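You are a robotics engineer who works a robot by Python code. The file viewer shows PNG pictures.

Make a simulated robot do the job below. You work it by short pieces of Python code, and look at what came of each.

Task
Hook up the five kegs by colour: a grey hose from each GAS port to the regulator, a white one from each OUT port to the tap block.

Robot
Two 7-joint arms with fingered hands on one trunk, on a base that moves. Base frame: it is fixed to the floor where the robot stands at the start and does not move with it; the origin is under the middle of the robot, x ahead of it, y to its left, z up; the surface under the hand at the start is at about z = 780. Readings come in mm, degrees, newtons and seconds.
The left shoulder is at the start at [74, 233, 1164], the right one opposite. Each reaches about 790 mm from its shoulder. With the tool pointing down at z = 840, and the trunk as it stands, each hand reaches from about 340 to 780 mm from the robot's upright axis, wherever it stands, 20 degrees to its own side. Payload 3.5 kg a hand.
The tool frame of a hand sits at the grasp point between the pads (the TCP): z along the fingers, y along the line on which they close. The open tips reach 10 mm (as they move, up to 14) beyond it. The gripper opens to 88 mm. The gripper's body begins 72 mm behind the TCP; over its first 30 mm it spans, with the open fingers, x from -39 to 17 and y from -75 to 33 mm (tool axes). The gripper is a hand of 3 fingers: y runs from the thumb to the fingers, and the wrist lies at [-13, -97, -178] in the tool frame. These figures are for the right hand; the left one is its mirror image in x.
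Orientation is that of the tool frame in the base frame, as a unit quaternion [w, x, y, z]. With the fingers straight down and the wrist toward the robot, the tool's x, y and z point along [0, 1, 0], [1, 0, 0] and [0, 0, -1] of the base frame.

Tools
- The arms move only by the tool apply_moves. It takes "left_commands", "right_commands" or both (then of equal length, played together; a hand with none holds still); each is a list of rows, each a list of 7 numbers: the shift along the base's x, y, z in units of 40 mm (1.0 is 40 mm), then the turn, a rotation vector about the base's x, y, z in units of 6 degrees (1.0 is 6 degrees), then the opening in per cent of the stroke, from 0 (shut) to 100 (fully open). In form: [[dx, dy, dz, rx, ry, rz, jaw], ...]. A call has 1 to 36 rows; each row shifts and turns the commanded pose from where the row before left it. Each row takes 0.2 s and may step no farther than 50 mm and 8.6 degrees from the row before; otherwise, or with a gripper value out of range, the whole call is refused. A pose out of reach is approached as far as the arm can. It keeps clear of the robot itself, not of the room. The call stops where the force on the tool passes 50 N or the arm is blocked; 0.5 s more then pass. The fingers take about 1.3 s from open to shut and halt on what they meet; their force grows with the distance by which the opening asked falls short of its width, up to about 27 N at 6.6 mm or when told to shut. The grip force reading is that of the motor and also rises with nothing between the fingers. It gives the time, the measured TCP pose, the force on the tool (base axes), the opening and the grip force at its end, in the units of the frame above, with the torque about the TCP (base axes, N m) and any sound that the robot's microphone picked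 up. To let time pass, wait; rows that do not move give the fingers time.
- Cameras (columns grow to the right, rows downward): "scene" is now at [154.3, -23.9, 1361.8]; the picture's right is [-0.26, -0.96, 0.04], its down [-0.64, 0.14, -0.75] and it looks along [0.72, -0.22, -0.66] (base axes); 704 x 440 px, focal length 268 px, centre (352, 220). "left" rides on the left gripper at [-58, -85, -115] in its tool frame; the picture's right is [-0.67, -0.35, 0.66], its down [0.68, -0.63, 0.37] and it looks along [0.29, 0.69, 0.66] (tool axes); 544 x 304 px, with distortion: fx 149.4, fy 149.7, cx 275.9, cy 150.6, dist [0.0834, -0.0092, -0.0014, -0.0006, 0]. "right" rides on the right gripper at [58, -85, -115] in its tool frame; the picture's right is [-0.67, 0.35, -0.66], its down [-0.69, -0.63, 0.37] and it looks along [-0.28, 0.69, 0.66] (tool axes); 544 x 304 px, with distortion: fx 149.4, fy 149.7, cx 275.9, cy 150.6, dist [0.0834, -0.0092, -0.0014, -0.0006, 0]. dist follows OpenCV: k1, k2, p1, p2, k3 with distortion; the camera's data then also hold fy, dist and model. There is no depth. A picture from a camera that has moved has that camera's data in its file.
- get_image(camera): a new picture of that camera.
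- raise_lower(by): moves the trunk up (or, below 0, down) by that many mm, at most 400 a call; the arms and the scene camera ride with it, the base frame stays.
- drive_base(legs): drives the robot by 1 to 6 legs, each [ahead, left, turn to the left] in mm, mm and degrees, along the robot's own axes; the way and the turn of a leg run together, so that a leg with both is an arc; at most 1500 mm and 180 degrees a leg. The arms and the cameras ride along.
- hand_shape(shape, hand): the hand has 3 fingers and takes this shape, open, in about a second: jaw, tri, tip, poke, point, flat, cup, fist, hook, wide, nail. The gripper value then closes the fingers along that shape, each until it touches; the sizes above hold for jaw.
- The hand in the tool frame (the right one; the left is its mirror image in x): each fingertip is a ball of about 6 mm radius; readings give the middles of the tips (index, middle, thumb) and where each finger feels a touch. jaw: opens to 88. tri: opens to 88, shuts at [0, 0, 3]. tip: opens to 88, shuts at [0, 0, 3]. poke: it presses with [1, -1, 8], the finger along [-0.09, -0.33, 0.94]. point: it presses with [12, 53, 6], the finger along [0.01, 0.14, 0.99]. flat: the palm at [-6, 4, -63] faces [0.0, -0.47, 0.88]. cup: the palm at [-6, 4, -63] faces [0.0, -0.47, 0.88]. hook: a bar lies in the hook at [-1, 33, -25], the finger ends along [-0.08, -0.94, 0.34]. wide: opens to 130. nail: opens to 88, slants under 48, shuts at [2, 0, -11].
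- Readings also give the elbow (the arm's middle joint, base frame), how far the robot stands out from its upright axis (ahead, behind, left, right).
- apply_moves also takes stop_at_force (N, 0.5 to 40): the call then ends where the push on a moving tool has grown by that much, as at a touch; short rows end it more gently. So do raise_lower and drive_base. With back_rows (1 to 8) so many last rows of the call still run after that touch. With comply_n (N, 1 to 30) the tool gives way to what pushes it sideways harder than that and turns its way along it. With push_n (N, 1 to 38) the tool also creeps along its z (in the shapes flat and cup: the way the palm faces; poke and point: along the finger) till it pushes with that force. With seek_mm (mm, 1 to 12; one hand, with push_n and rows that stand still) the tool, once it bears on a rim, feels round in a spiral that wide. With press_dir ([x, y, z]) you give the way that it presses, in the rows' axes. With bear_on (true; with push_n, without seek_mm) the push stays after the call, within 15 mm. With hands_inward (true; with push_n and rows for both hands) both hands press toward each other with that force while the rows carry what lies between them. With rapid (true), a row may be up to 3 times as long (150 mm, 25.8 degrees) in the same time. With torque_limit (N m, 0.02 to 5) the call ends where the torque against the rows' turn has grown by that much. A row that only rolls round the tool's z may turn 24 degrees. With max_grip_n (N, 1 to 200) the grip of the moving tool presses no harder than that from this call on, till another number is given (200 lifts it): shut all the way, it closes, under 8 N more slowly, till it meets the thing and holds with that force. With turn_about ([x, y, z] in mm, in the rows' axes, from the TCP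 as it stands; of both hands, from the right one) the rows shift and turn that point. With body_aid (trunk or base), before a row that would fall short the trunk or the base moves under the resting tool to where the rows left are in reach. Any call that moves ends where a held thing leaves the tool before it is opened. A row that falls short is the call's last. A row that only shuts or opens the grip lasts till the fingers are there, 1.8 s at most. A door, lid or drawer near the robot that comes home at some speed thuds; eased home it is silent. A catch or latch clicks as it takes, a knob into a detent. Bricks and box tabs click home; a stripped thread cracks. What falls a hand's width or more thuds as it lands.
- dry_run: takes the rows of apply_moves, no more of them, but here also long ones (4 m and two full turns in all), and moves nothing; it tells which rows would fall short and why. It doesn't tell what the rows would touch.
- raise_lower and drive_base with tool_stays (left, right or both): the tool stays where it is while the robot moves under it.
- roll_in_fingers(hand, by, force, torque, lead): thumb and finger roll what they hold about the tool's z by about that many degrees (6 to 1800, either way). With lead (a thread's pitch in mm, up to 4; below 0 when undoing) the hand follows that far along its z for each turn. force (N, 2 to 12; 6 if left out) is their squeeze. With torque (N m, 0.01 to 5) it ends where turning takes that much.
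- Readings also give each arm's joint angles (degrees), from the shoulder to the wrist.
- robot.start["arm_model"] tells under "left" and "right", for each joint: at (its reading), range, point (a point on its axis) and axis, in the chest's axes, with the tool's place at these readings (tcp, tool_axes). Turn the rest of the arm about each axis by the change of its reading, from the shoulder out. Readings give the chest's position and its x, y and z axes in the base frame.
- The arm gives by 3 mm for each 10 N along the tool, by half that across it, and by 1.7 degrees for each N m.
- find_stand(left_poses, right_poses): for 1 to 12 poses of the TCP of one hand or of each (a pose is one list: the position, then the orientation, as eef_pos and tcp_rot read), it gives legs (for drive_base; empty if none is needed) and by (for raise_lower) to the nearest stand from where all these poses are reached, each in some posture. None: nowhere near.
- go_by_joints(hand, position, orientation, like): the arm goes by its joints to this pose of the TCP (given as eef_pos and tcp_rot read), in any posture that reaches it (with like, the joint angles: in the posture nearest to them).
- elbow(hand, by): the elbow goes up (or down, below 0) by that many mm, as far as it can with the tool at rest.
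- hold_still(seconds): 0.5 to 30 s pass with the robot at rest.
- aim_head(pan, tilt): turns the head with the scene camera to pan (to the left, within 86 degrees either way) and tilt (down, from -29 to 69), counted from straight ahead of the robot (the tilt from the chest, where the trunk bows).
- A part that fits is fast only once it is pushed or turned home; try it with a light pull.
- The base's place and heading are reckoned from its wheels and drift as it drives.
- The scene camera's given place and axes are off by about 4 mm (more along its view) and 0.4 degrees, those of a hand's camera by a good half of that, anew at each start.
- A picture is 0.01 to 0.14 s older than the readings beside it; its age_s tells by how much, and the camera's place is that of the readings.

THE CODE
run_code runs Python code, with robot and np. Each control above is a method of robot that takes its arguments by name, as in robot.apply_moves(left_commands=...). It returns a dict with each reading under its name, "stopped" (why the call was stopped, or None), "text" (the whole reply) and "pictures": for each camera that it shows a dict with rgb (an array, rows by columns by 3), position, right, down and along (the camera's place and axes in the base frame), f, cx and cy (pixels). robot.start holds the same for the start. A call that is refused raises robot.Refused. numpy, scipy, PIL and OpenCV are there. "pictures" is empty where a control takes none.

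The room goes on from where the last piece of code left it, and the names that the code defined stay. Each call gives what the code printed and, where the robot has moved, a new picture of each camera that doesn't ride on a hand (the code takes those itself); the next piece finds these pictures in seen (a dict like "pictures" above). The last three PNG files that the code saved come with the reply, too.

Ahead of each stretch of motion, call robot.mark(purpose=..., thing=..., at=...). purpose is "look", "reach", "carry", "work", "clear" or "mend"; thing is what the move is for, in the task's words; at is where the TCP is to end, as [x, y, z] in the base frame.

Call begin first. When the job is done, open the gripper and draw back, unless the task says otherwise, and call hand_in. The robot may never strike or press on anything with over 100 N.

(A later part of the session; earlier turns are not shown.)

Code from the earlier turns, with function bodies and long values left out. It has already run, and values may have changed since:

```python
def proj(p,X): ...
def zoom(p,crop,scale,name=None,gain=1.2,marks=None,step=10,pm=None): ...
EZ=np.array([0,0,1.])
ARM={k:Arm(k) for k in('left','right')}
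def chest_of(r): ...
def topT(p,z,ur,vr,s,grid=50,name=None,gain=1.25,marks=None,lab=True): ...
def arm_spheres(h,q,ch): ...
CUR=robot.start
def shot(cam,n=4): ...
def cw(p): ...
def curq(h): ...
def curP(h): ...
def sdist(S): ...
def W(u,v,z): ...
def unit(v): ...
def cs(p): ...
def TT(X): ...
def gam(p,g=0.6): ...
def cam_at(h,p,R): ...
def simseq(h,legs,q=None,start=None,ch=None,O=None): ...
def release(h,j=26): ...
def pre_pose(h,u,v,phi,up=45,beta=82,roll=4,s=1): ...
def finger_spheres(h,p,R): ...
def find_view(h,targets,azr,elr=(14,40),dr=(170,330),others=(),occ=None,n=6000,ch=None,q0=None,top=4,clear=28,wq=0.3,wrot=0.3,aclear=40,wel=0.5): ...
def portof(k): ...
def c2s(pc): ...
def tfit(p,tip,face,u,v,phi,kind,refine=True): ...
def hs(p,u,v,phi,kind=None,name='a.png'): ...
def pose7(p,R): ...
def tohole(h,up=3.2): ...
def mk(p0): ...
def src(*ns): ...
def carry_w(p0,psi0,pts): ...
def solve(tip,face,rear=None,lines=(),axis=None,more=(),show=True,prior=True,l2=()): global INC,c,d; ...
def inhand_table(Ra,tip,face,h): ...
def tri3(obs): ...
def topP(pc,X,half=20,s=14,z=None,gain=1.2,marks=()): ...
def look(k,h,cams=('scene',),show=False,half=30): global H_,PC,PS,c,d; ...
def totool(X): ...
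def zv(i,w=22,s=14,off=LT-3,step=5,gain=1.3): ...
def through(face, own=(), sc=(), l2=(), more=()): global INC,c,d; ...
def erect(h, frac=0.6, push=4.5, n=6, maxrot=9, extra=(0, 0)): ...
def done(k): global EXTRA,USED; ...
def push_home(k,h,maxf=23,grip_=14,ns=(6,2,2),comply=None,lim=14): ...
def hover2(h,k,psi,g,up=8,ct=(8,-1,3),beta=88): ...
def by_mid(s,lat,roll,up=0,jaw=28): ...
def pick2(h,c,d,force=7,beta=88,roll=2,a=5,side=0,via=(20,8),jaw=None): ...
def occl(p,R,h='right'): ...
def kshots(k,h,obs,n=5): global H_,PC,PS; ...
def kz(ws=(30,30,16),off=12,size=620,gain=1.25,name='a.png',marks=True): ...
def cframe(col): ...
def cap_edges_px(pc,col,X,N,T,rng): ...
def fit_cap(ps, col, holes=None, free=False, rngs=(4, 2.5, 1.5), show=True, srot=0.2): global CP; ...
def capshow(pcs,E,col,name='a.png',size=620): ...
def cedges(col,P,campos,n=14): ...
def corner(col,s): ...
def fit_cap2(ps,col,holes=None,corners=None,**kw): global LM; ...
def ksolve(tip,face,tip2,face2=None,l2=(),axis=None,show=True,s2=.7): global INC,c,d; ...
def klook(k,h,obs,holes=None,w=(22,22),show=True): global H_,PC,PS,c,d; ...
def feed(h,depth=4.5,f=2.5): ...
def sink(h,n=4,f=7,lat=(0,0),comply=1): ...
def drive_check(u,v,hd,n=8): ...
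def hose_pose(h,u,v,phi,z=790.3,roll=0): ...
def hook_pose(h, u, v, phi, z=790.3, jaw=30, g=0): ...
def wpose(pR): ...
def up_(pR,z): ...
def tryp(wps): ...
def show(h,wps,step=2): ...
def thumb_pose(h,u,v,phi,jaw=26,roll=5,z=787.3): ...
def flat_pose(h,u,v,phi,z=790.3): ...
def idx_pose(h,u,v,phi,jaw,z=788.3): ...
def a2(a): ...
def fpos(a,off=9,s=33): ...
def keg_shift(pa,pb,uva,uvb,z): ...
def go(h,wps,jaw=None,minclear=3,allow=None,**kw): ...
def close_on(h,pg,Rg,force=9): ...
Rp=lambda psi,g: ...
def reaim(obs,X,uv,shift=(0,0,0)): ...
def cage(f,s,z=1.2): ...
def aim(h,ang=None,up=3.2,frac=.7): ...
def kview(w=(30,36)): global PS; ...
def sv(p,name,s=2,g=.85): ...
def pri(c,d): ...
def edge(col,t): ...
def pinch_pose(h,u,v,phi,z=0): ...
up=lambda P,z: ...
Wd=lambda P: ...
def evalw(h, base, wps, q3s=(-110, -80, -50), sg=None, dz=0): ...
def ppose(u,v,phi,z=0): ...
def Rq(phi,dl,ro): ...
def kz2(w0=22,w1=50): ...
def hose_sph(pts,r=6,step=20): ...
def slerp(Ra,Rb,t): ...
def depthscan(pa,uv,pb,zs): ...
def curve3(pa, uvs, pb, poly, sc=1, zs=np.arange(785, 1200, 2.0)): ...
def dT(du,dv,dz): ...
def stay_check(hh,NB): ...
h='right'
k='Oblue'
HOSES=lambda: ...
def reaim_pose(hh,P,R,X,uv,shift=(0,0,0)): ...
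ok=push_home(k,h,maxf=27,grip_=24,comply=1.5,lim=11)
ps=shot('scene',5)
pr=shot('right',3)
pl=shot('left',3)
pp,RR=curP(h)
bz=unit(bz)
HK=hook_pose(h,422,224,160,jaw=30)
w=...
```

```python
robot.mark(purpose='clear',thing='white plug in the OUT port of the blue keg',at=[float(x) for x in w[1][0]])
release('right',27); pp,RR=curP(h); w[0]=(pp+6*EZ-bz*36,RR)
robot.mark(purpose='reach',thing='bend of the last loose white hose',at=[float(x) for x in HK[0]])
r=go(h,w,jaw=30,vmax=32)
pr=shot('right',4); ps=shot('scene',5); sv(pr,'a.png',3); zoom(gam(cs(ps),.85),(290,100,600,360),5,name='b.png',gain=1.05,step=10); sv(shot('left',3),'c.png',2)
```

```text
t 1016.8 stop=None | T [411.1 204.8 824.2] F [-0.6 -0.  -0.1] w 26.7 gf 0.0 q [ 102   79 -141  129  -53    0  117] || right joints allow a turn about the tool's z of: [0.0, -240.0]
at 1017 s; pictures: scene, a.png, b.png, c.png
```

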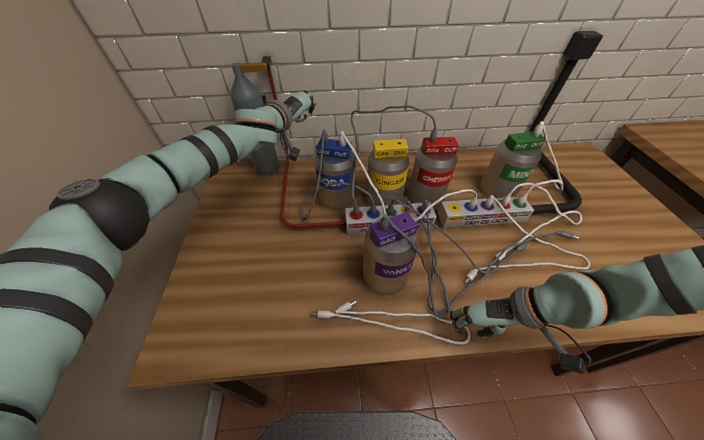

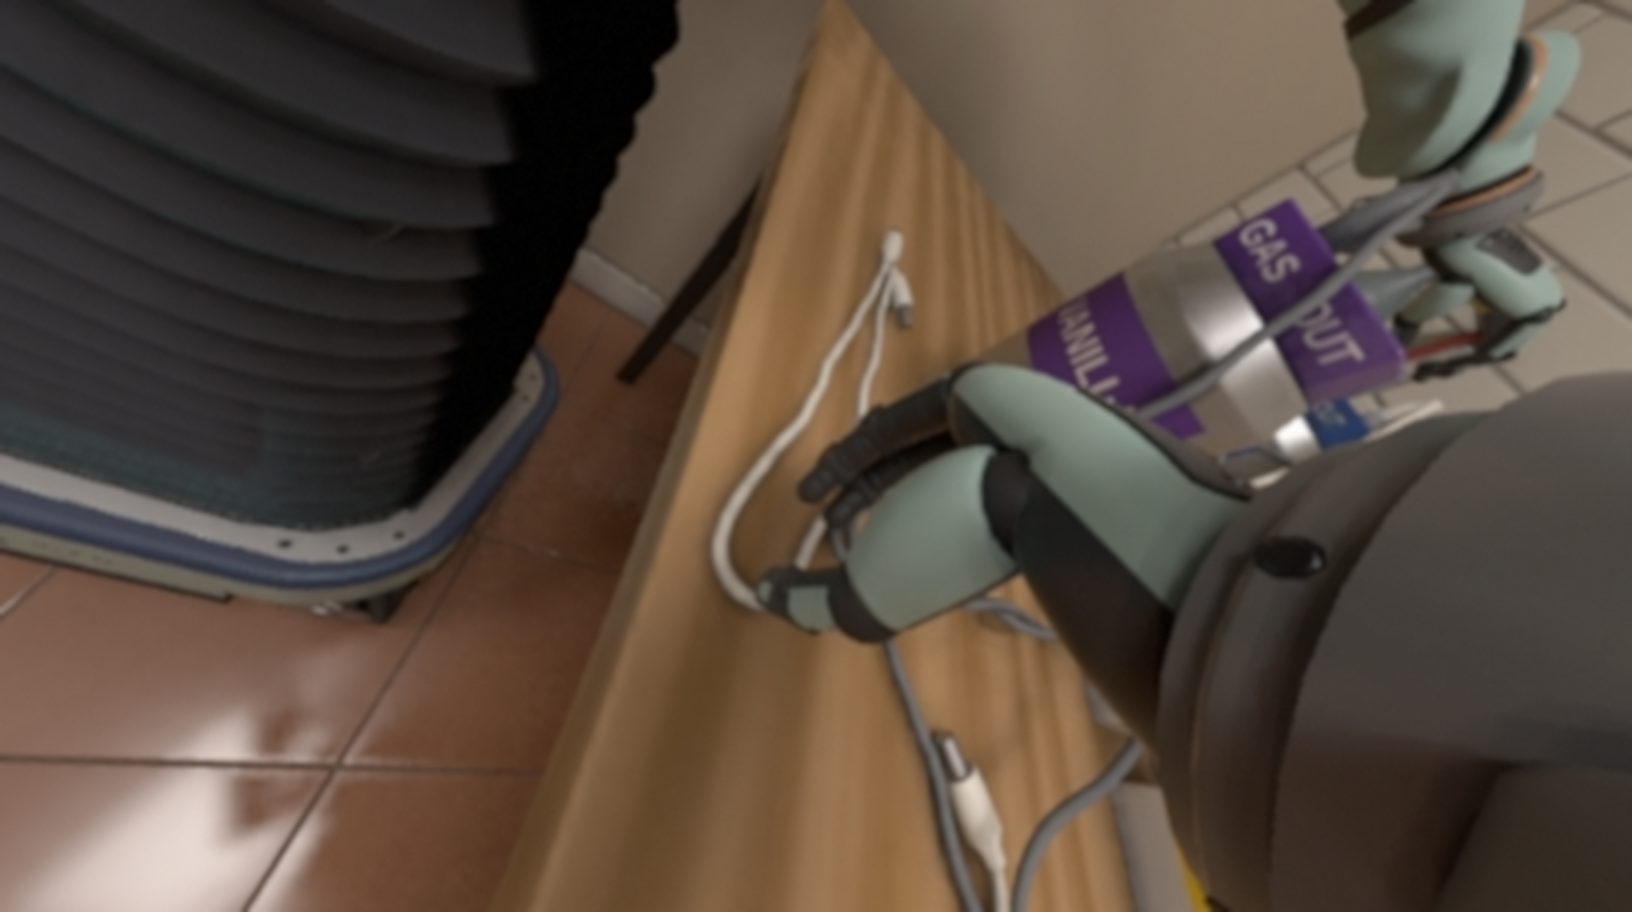

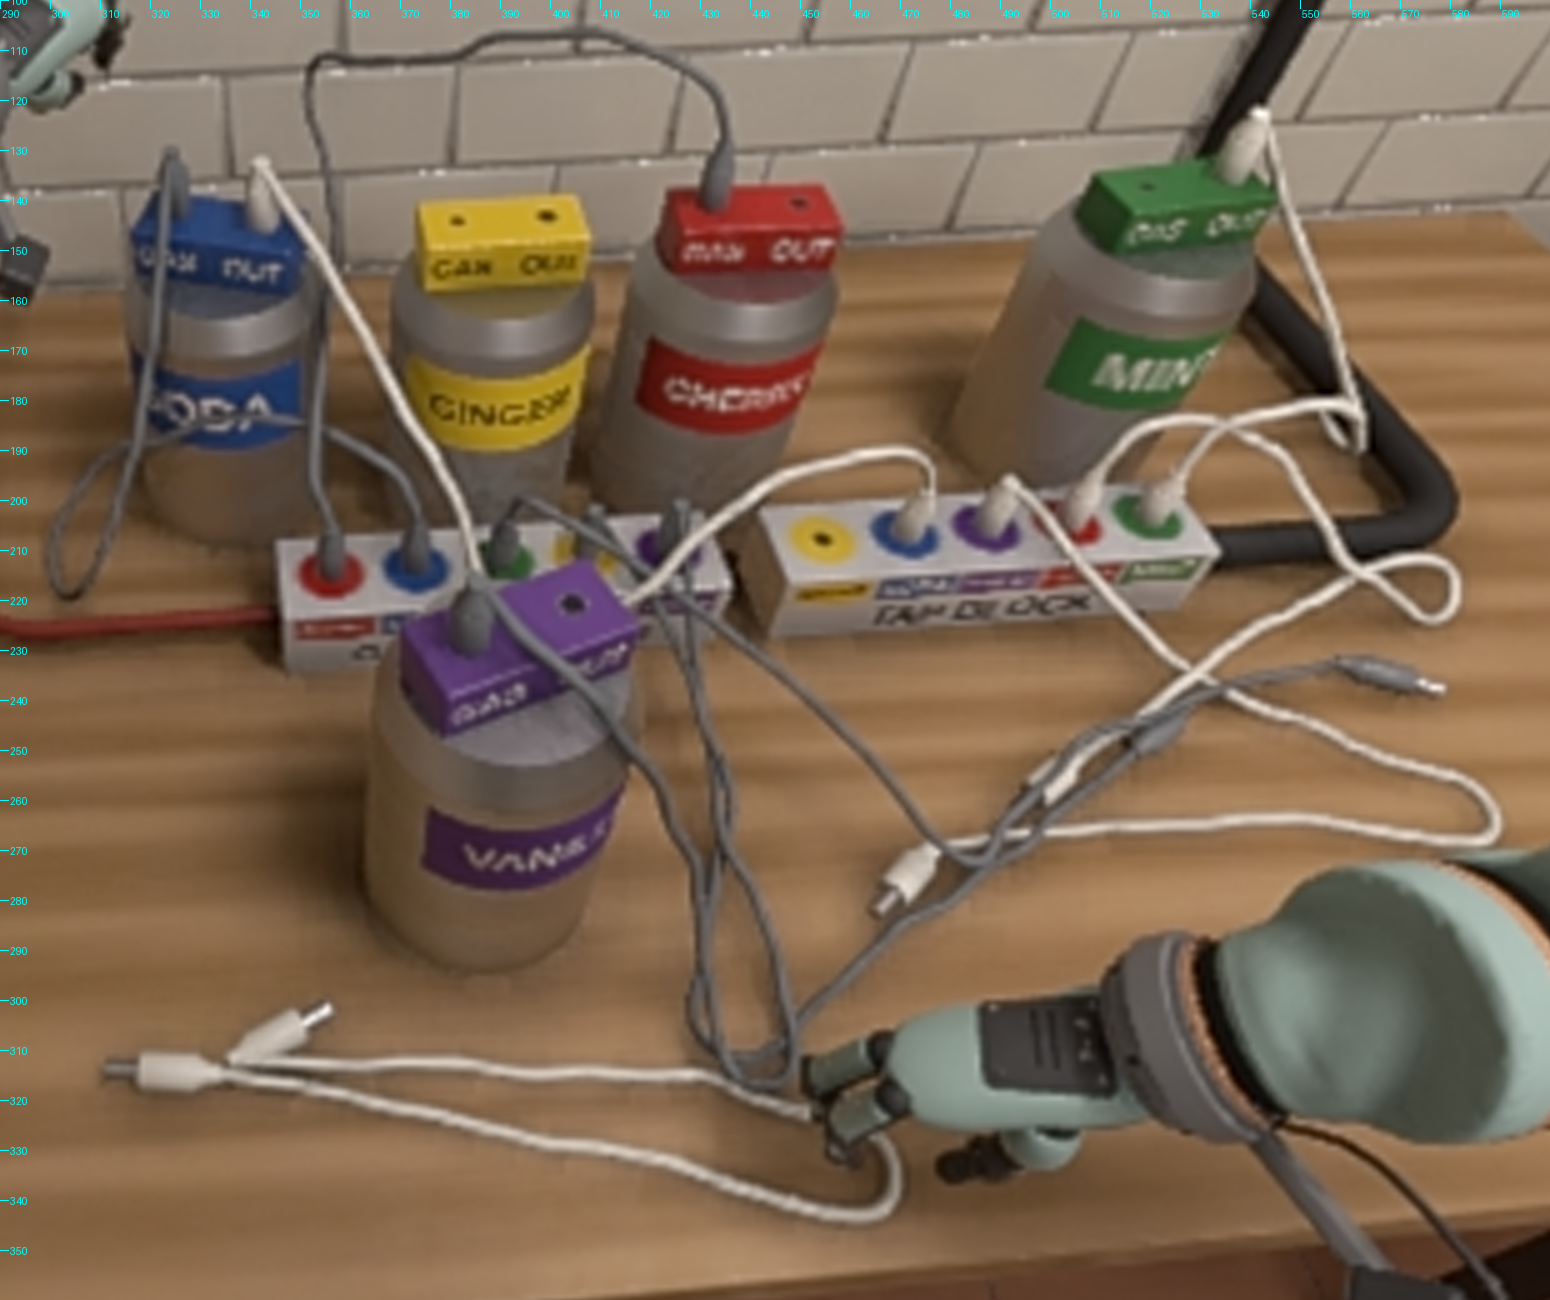

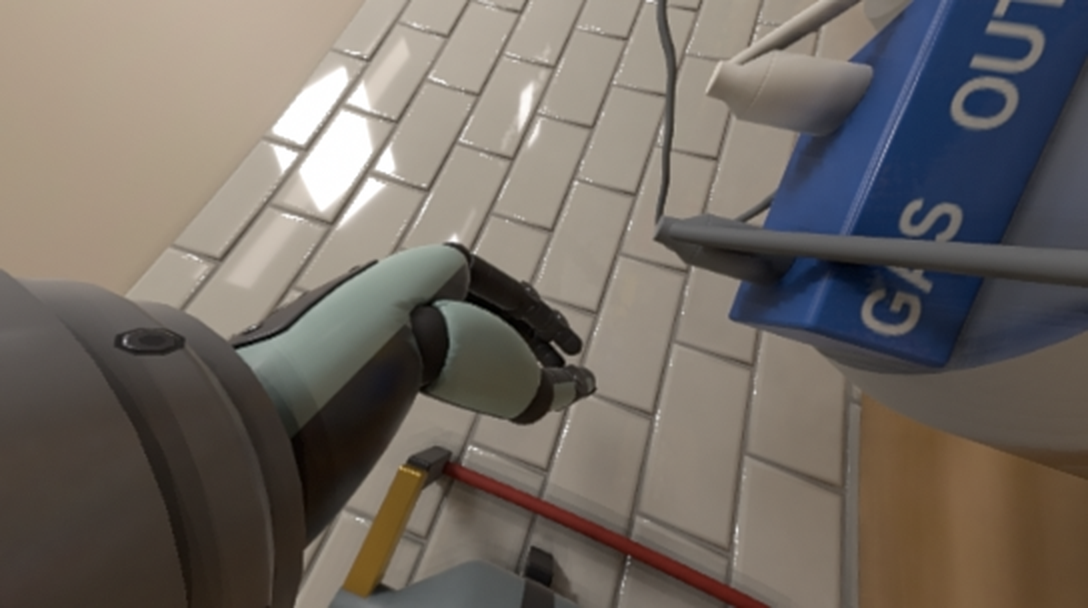

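```python
topT(cw(pr),784,(380,520),(150,330),5,20,'a.png',marks=[(422,224)])
HK=hook_pose(h,423,228,160,jaw=30)
robot.mark(purpose='work',thing='push the grey loops out of the white hose\'s way',at=[float(x) for x in hook_pose(h,492,240,160,jaw=30)[0]])
simseq(h,[('down',[HK]),('push',[hook_pose(h,492,240,160,jaw=30)])])
```

```text
down 3 {'qend': array([  94.,   74., -137.,  124.,  -53.,   -4.,  117.]), 'err': 0.0, 'marg': 8, 'clear': (21, 'table', 2)}
push 4 {'qend': array([  88.,   70., -123.,  113.,  -53.,    8.,  117.]), 'err': 0.0, 'marg': 12, 'clear': (21, 'table', 0)}
at 1017 s; pictures: a.png
```

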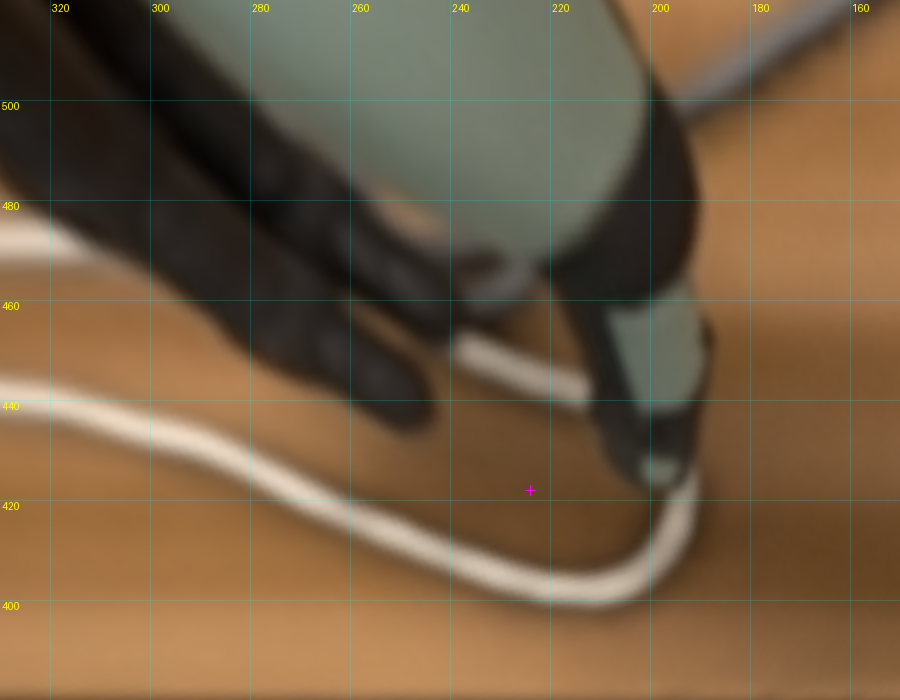

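```python
HK=hook_pose(h,426,229,160,jaw=46)
go(h,[up(HK,16),up(HK,6)],jaw=46,vmax=12,check=False)
r=go(h,[up(HK,-4)],vmax=2.5,stop_at_force=2,smooth=0,check=False); z0=(curP(h)[0]-HK[0])[2]; print('z',z0.round(1),CUR[h+'_fingertips'],CUR.get(h+'_touch'))
assert z0<2.5
r=go(h,[up(hook_pose(h,490,240,160,jaw=46),z0+.7)],vmax=12,check=False)
ps=shot('scene',5); topT(cw(ps),786,(370,680),(50,560),3.2,50,'b.png'); sv(shot('right',3),'a.png',2)
```

```text
t 1018.2 stop=None | T [415.8 205.5 795.9] F [-0.2  0.2  0.2] w 40.4 gf 0.0 q [  95   76 -137  125  -53   -2  116] || right joints allow a turn about the tool's z of: [100.0, -240.0]
t 1019.7 stop=stopped in row 5 (right hand): the force on the tool changed by as much as was asked; the commanded pose now lies on the row's line, as far along as the tool got | T [416.6 205.6 789.9] F [0.2 0.1 0. ] w 40.5 gf 0.0 q [  93   75 -136  125  -52   -3  116] || right joints allow a turn about the tool's z of: [100.0, -240.0] ; stopped in row 5 (right hand): the force on the tool changed by as much as was asked; the commanded pose now lies on the row's line, as far along as the tool got
z -0.4 [[5.3, 26.4, 3.1], [-8.7, 26.6, 3.1], [-0.9, -26.8, 2.3]] None
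t 1021.7 stop=None | T [478.1 214.3 789.6] F [-1.4  1.2  1.7] w 40.4 gf 0.0 q [  89   71 -125  115  -50    7  114] || right joints allow a turn about the tool's z of: [100.0, -250.0]
at 1022 s; pictures: scene, b.png, a.png
```

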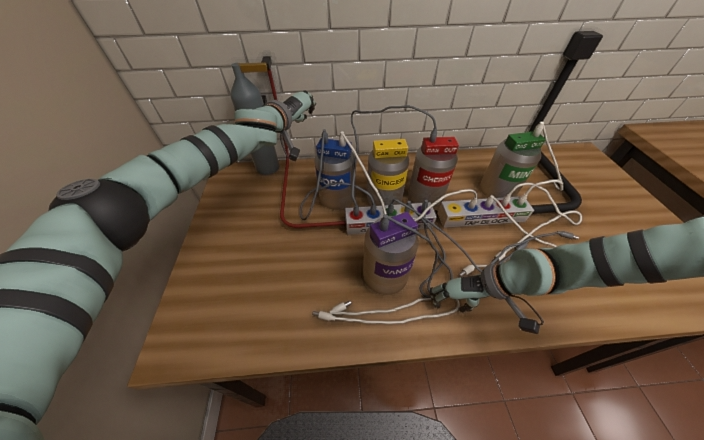

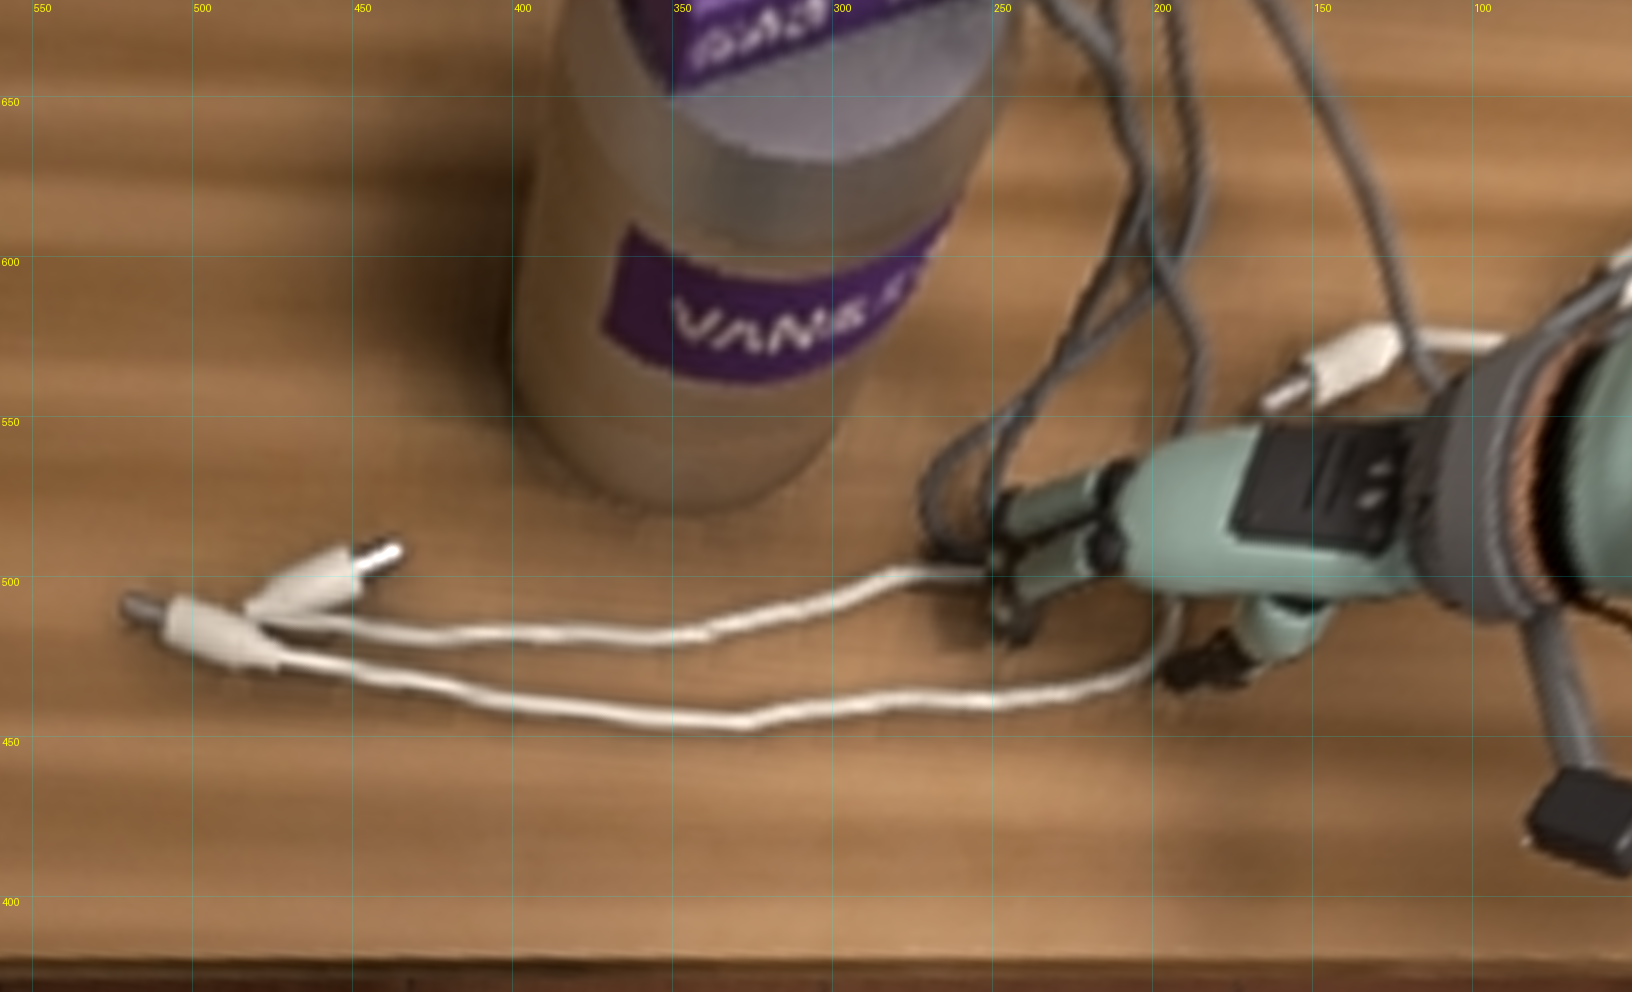

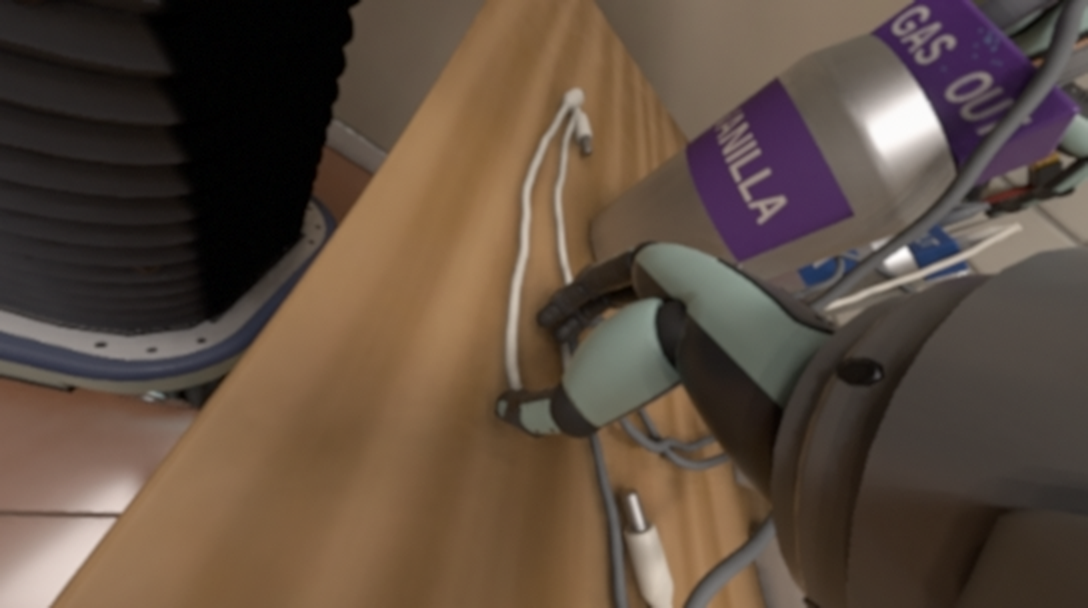

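```python
robot.mark(purpose='carry',thing='draw the last white hose to the right, clear of the vanilla keg',at=[float(x) for x in hook_pose(h,445,-165,120,jaw=46)[0]])
hk=lambda u,v,f: up(hook_pose(h,u,v,f,jaw=46),z0+.3)
r=go(h,[hk(484,205,160),hk(462,160,158),hk(430,90,152),hk(418,30,145)],vmax=15,push_n=2,press_dir=[0,0,-1],check=False)
ps=shot('scene',5); topT(cw(ps),786,(370,680),(-80,450),3.2,50,'b.png')
```

```text
t 1025.5 stop=None | T [401.6  10.9 790.9] F [0.3 0.2 1.9] w 40.4 gf 0.1 q [ 51 101 -95 106 -23  29  62] || right joints allow a turn about the tool's z of: [20.0, -220.0]
at 1025 s; pictures: scene, b.png
```

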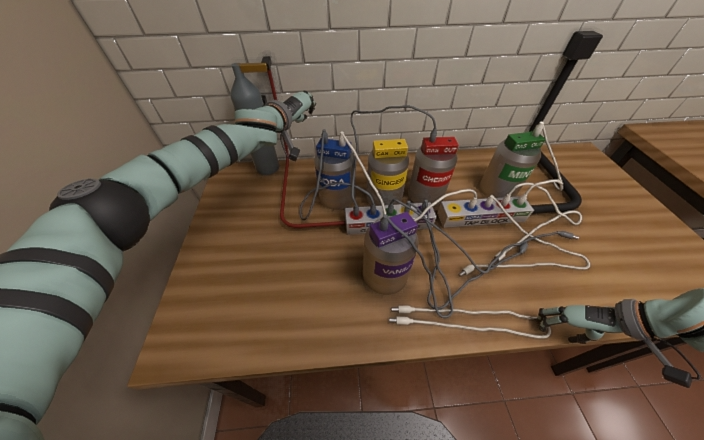

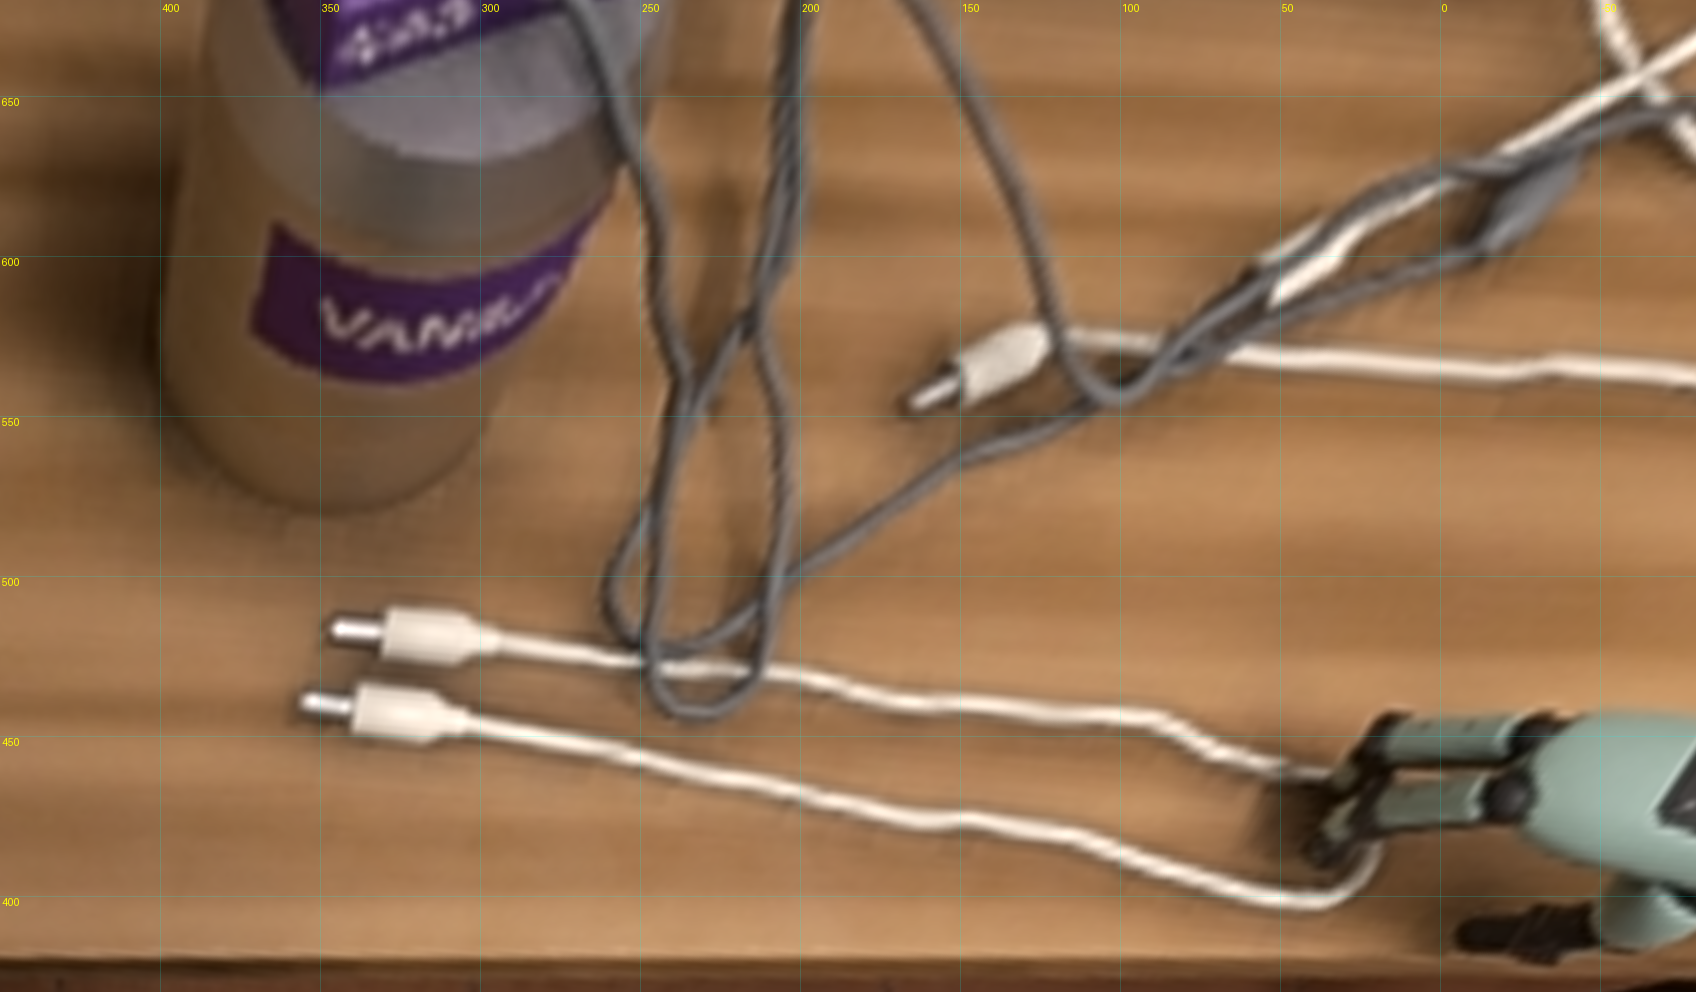

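```python
w=[hk(425,-60,140),hk(450,-160,130)]; simseq(h,[('drag',w)])
r=go(h,w,vmax=15,push_n=2,press_dir=[0,0,-1],check=False)
ps=shot('scene',5); topT(cw(ps),786,(370,680),(-220,310),3.2,50,'b.png')
```

```text
drag 7 {'qend': array([ 46.,  89., -93.,  57., -17.,  62.,  48.]), 'err': 0.0, 'marg': 41, 'clear': (21, 'table', 0)}
t 1028.9 stop=None | T [ 428.7 -173.8  789.2] F [0.  1.6 2. ] w 40.6 gf 0.2 q [ 45  90 -91  59 -18  62  49] || right_touch: [-, [-7.5, 25.3, 10.4], -] ; right joints allow a turn about the tool's z of: [170.0, -40.0]
at 1029 s; pictures: scene, b.png
```

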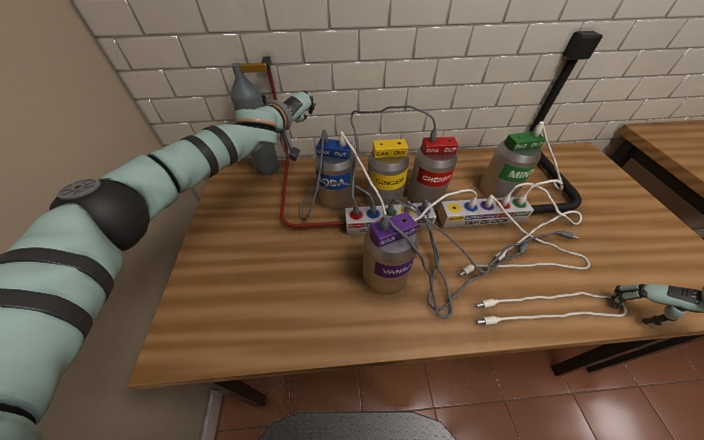

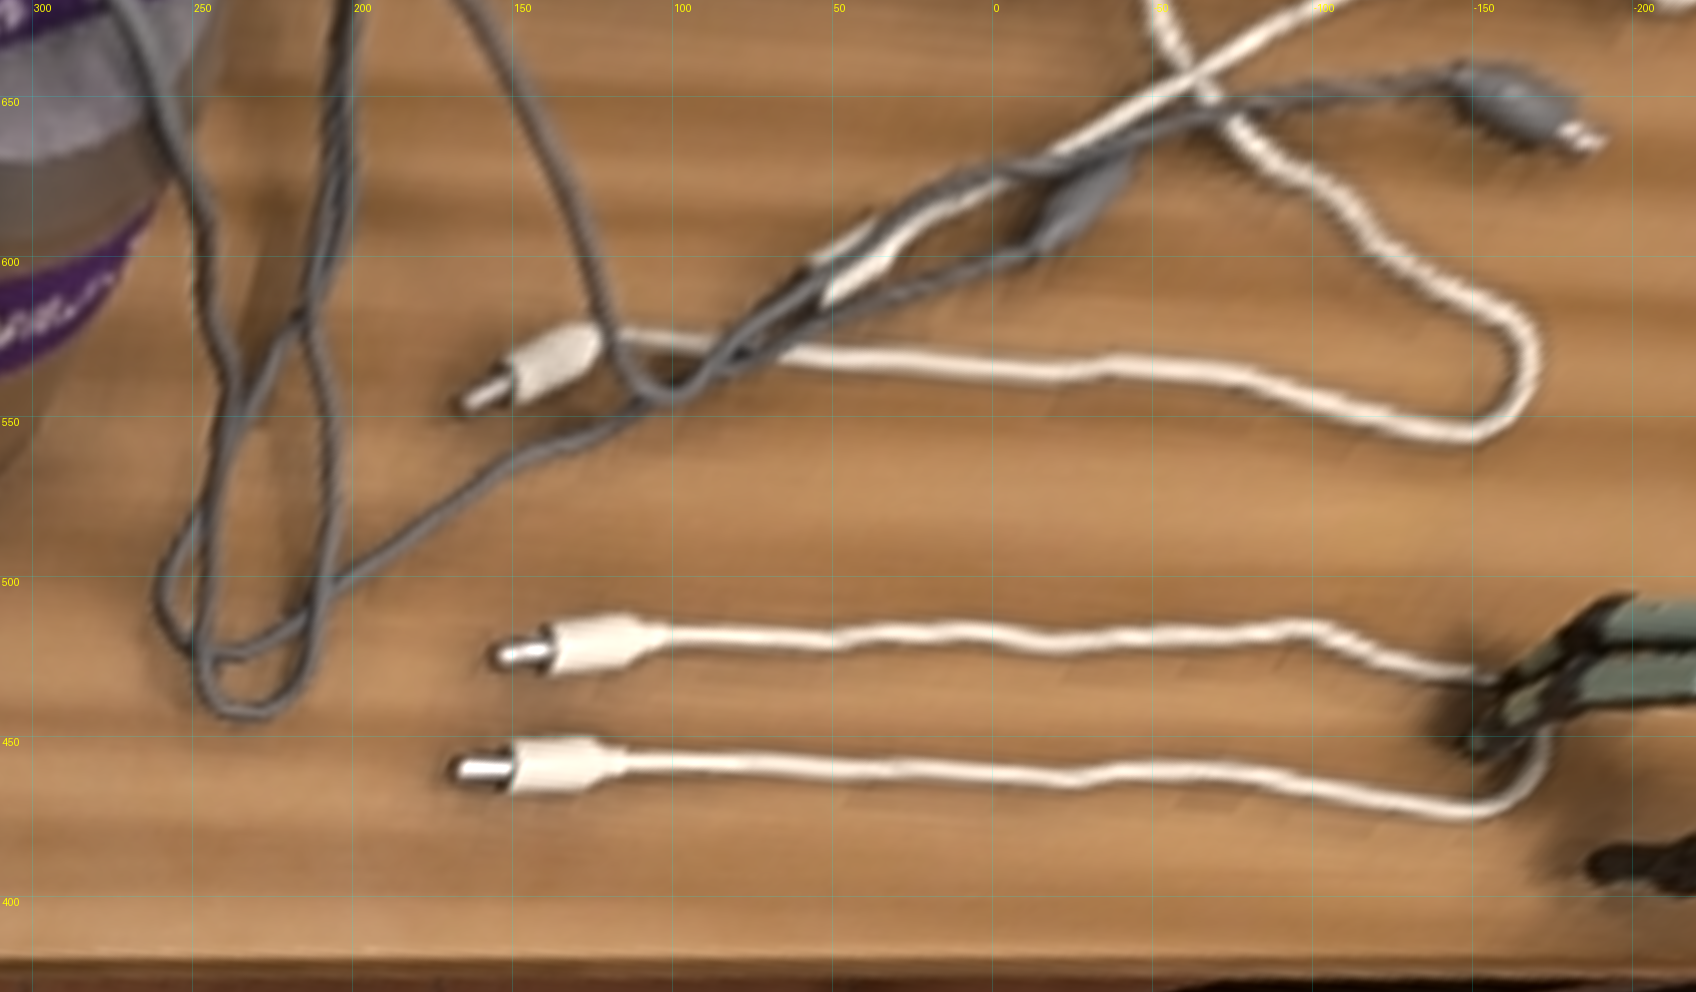

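```python
pp,RR=curP(h); pre=pre_pose(h,478.5,124,96,up=26,beta=88,roll=2)
w=[(pp+dT(2,6,12),RR),(W(455,-40,845),slerp(RR,pre[1],.55)),(W(475,90,828),pre[1]),pre]
simseq(h,[('to',w),('down',[up(pre,-26)])])
robot.mark(purpose='reach',thing='white hose plug for the yellow port of the tap block',at=[float(x) for x in pre[0]-26*EZ])
r=go(h,w,jaw=25,vmax=30)
pr=shot('right',5); ps=shot('scene',5); hs(pr,478.5,124,96); zoom(gam(cs(pr),.8),(100,0,400,180),5.5,name='b.png',step=10); zoom(gam(cs(ps),.85),(320,120,520,260),7,name='c.png',gain=1.05,step=10)
```

```text
to 10 {'qend': array([  97.,   82., -139.,  128.,    3.,  -41.,  131.]), 'err': 0.0, 'marg': 2, 'clear': (28, 'table', 0)}
down 2 {'qend': array([  90.,   79., -136.,  125.,   -1.,  -43.,  135.]), 'err': 0.0, 'marg': 10, 'clear': (21, 'table', 2)}
t 1033.0 stop=None | T [478.4 120.3 817. ] F [-0.8  0.9 -0.1] w 22.1 gf 0.0 q [  72   90 -108  129   16  -42  109] || right joints allow a turn about the tool's z of: [60.0, -300.0]
at 1033 s; pictures: scene, a.png, b.png, c.png
```

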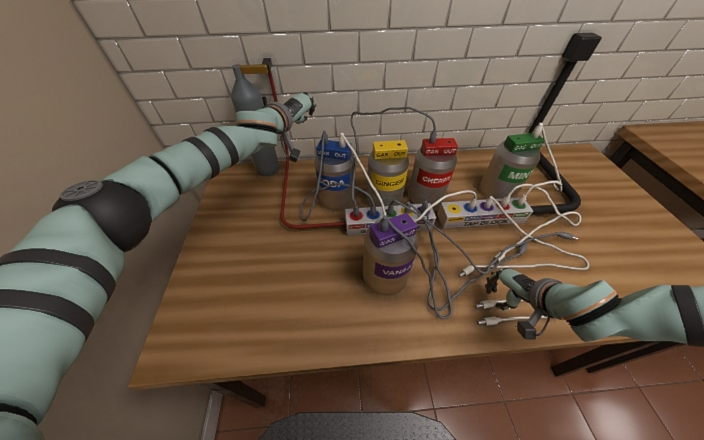

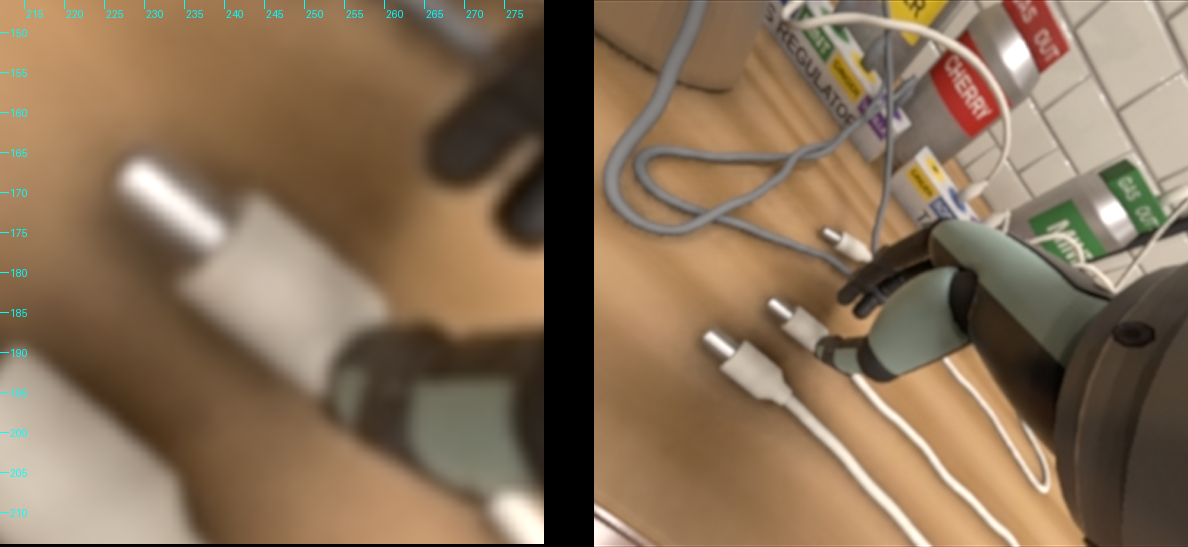

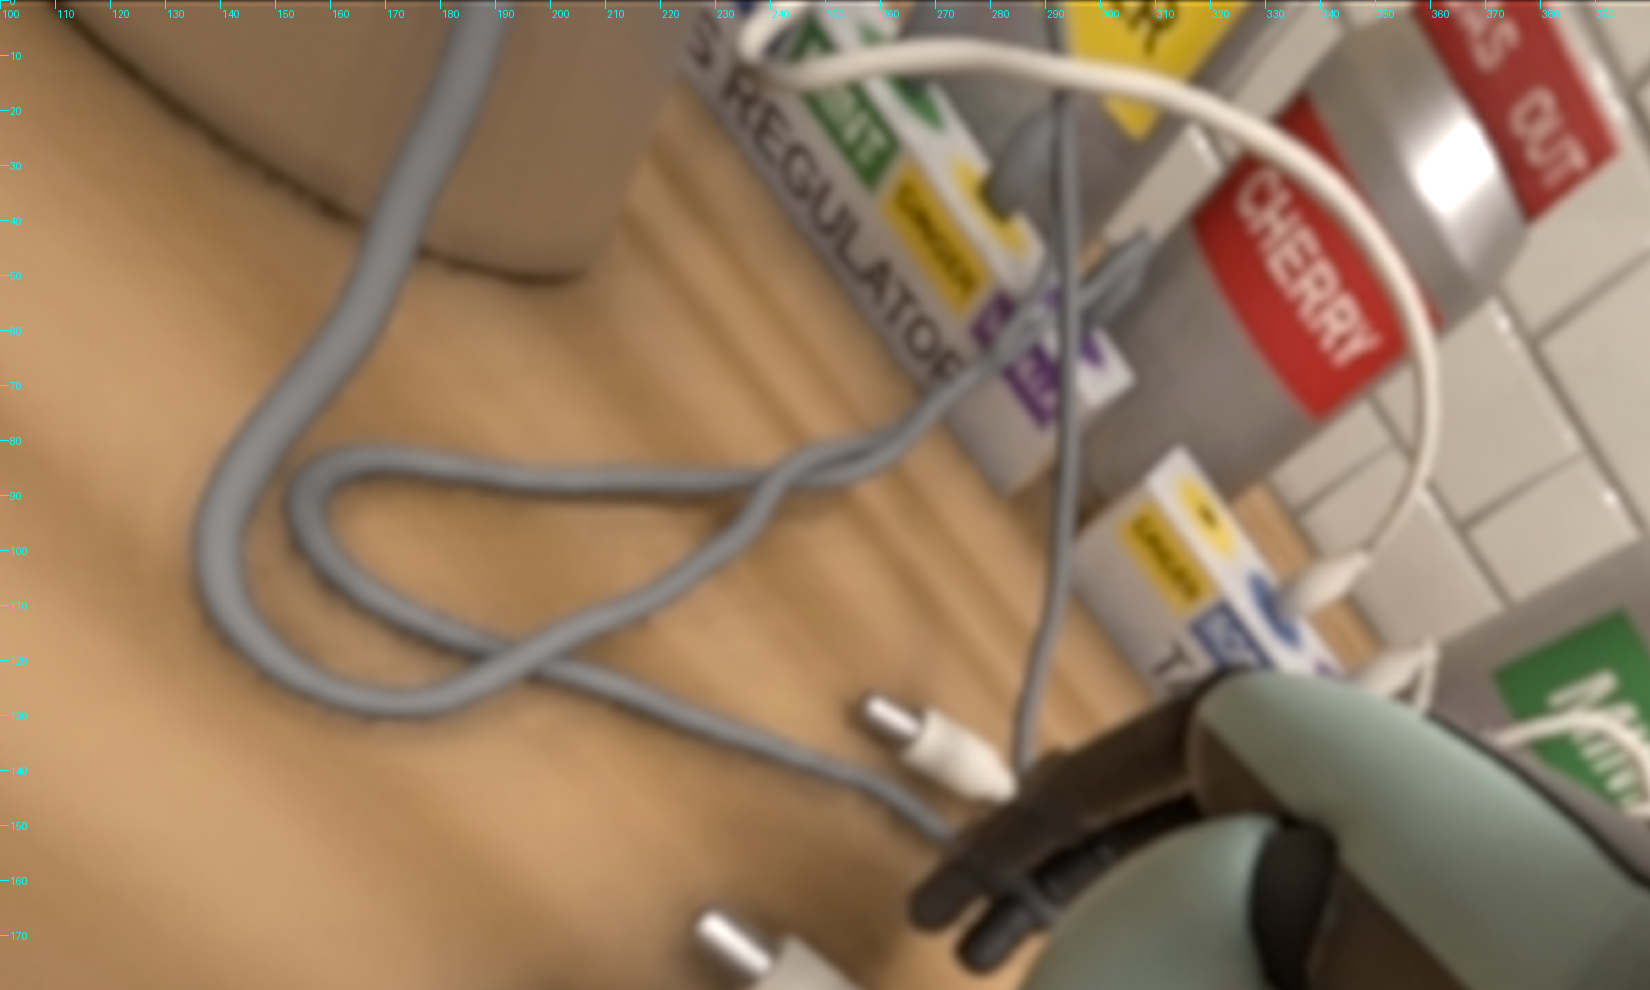

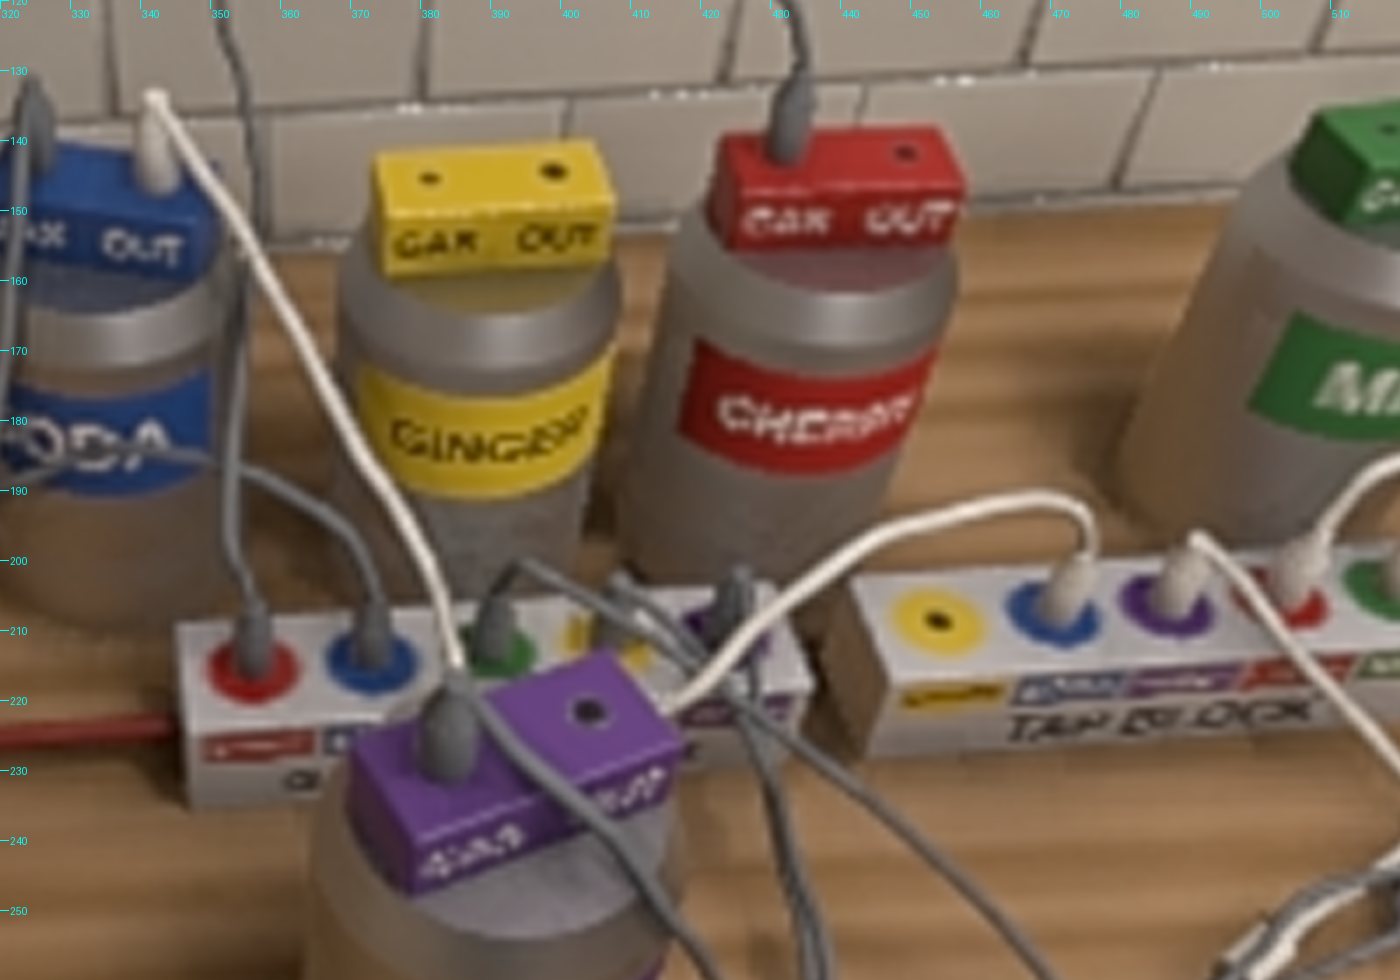

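```python
A_=cs(ps); B_=cs(pr)
W4p=curve3(A_,[(475,194),(466,191),(448,195.5),(436,203),(424,212),(417,220)],B_,[(348,102),(357,89),(360,76),(356,55),(345,37),(325,23),(300,13),(275,9),(245,13)])
G3p=curve3(A_,[(410,208),(426,221),(445,235),(468,258)],B_,[(290,0),(293,20),(295,60),(294,95),(290,115),(286,138)])
print(proj(B_,W(640,300,850)))
```

```text
(475, 194) [734.  90. 881.] 0.0
(466, 191) [722. 127. 907.] 0.3
(448, 195.5) [704. 180. 913.] 0.0
(436, 203) [691. 212. 903.] 0.3
(424, 212) [679. 241. 887.] 0.9
(417, 220) [665. 260. 875.] 0.4
(410, 208) [706. 268. 875.] 0.1
(426, 221) [662. 238. 873.] 0.1
(445, 235) [629. 196. 855.] 0.1
(468, 258) [573. 153. 833.] 0.0
[[247.18  -2.01]]
at 1033 s; pictures: none, as the robot has not moved
```

```python
k='Tyellow'; Hy=portof(k); ch=chest_of(CUR); C_,CR_=ch
hv=hover2(h,k,4,79,ct=(4,-1.5,3),up=9)
q,er=ARM[h].ik(CR_.T@(hv[0]-C_),CR_.T@hv[1],np.array([60,62,-80,70,0,30,-20.]),30,margin=5); S,_=arm_spheres(h,q,ch); O=occl(*hv,h)
HS_={'W4':[tuple(x) for x in W4p]+[(645,305,855),(690,330,885),(770,375,950),(844,427,1012)],
     'G3':[(733,311,868)]+[tuple(x) for x in G3p]+[(558,105,810)],
     'G2':[(733,265,868),(600,215,810),(500,258,786)],'G1':[(733,219,868),(600,215,815),(460,230,805),(568,368,1011)],
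     'G4':[(733,403,868),(790,400,935),(850,370,975),(930,365,1030),(870,300,1060),(848,250,1062),(841,196,1012)],
     'G5':[(859,471,1012),(810,510,920),(775,555,830),(760,430,905),(733,357,868)]}
HOSES=lambda r=6:np.vstack([hose_sph(v,r=r,step=12) for v in HS_.values()])
Og=np.vstack([O,HOSES(3)])
vs=find_view('left',[Hy+2*EZ,Hy+12*EZ],(50,130),elr=(12,36),dr=(130,330),others=[np.vstack([S,finger_spheres(h,*hv)]),HOSES()],occ=[Og,Og],aclear=22,top=8,n=16000,clear=22,wrot=.15,wq=.15)
c,d=tfit(pr,(228.6,167.2),(239.3,175.8),478.5,124,96,'w',refine=False)
```

```text
22 found
tcp [760. 327. 993.] cam [642. 419. 963.] az 108 el 23 L 329 rot 58 sc 1.29 [ 60.  15. -42.  52.  -3.  33.  46.] [487. 262.]
tcp [ 776.  322. 1016.] cam [659. 415. 980.] az 105 el 26 L 327 rot 36 sc 1.24 [ 66.  22. -49.  63. -12.  13.  40.] [514. 130.]
tcp [ 712.  199. 1026.] cam [701. 338. 962.] az 99 el 31 L 245 rot 83 sc 1.37 [ 79.   0. -44.  28. -46.  58. -13.] [507.  82.]
tcp [640. 240. 995.] cam [661. 387. 958.] az 106 el 24 L 293 rot 92 sc 1.35 [ 80.  15. -68.  46. -36.  67.   3.] [463. 239.]
tcp [ 667.  258. 1031.] cam [676. 402. 981.] az 102 el 27 L 314 rot 89 sc 1.14 [ 77.  19. -59.  54. -38.  59.   3.] [487. 175.]
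tcp [ 661.  220. 1002.] cam [701. 366. 981.] az 98 el 31 L 279 rot 108 sc 1.16 [ 82.  12. -63.  44. -50.  63. -13.] [443. 138.]
tcp [ 750.  303. 1048.] cam [660. 411. 988.] az 105 el 28 L 328 rot 48 sc 0.99 [ 67.  23. -50.  70. -27.  13.  31.] [508.  83.]
tcp [ 779.  281. 1036.] cam [700. 406. 997.] az 97 el 30 L 321 rot 52 sc 0.94 [ 83.  15. -64.  35. -14.  45.  29.] [488. 136.]
res [-0.7 -0.5  0.8  0.5]
[476.6 127.4 787.8] (97.0, 0.0)
at 1033 s; pictures: none, as the robot has not moved
```

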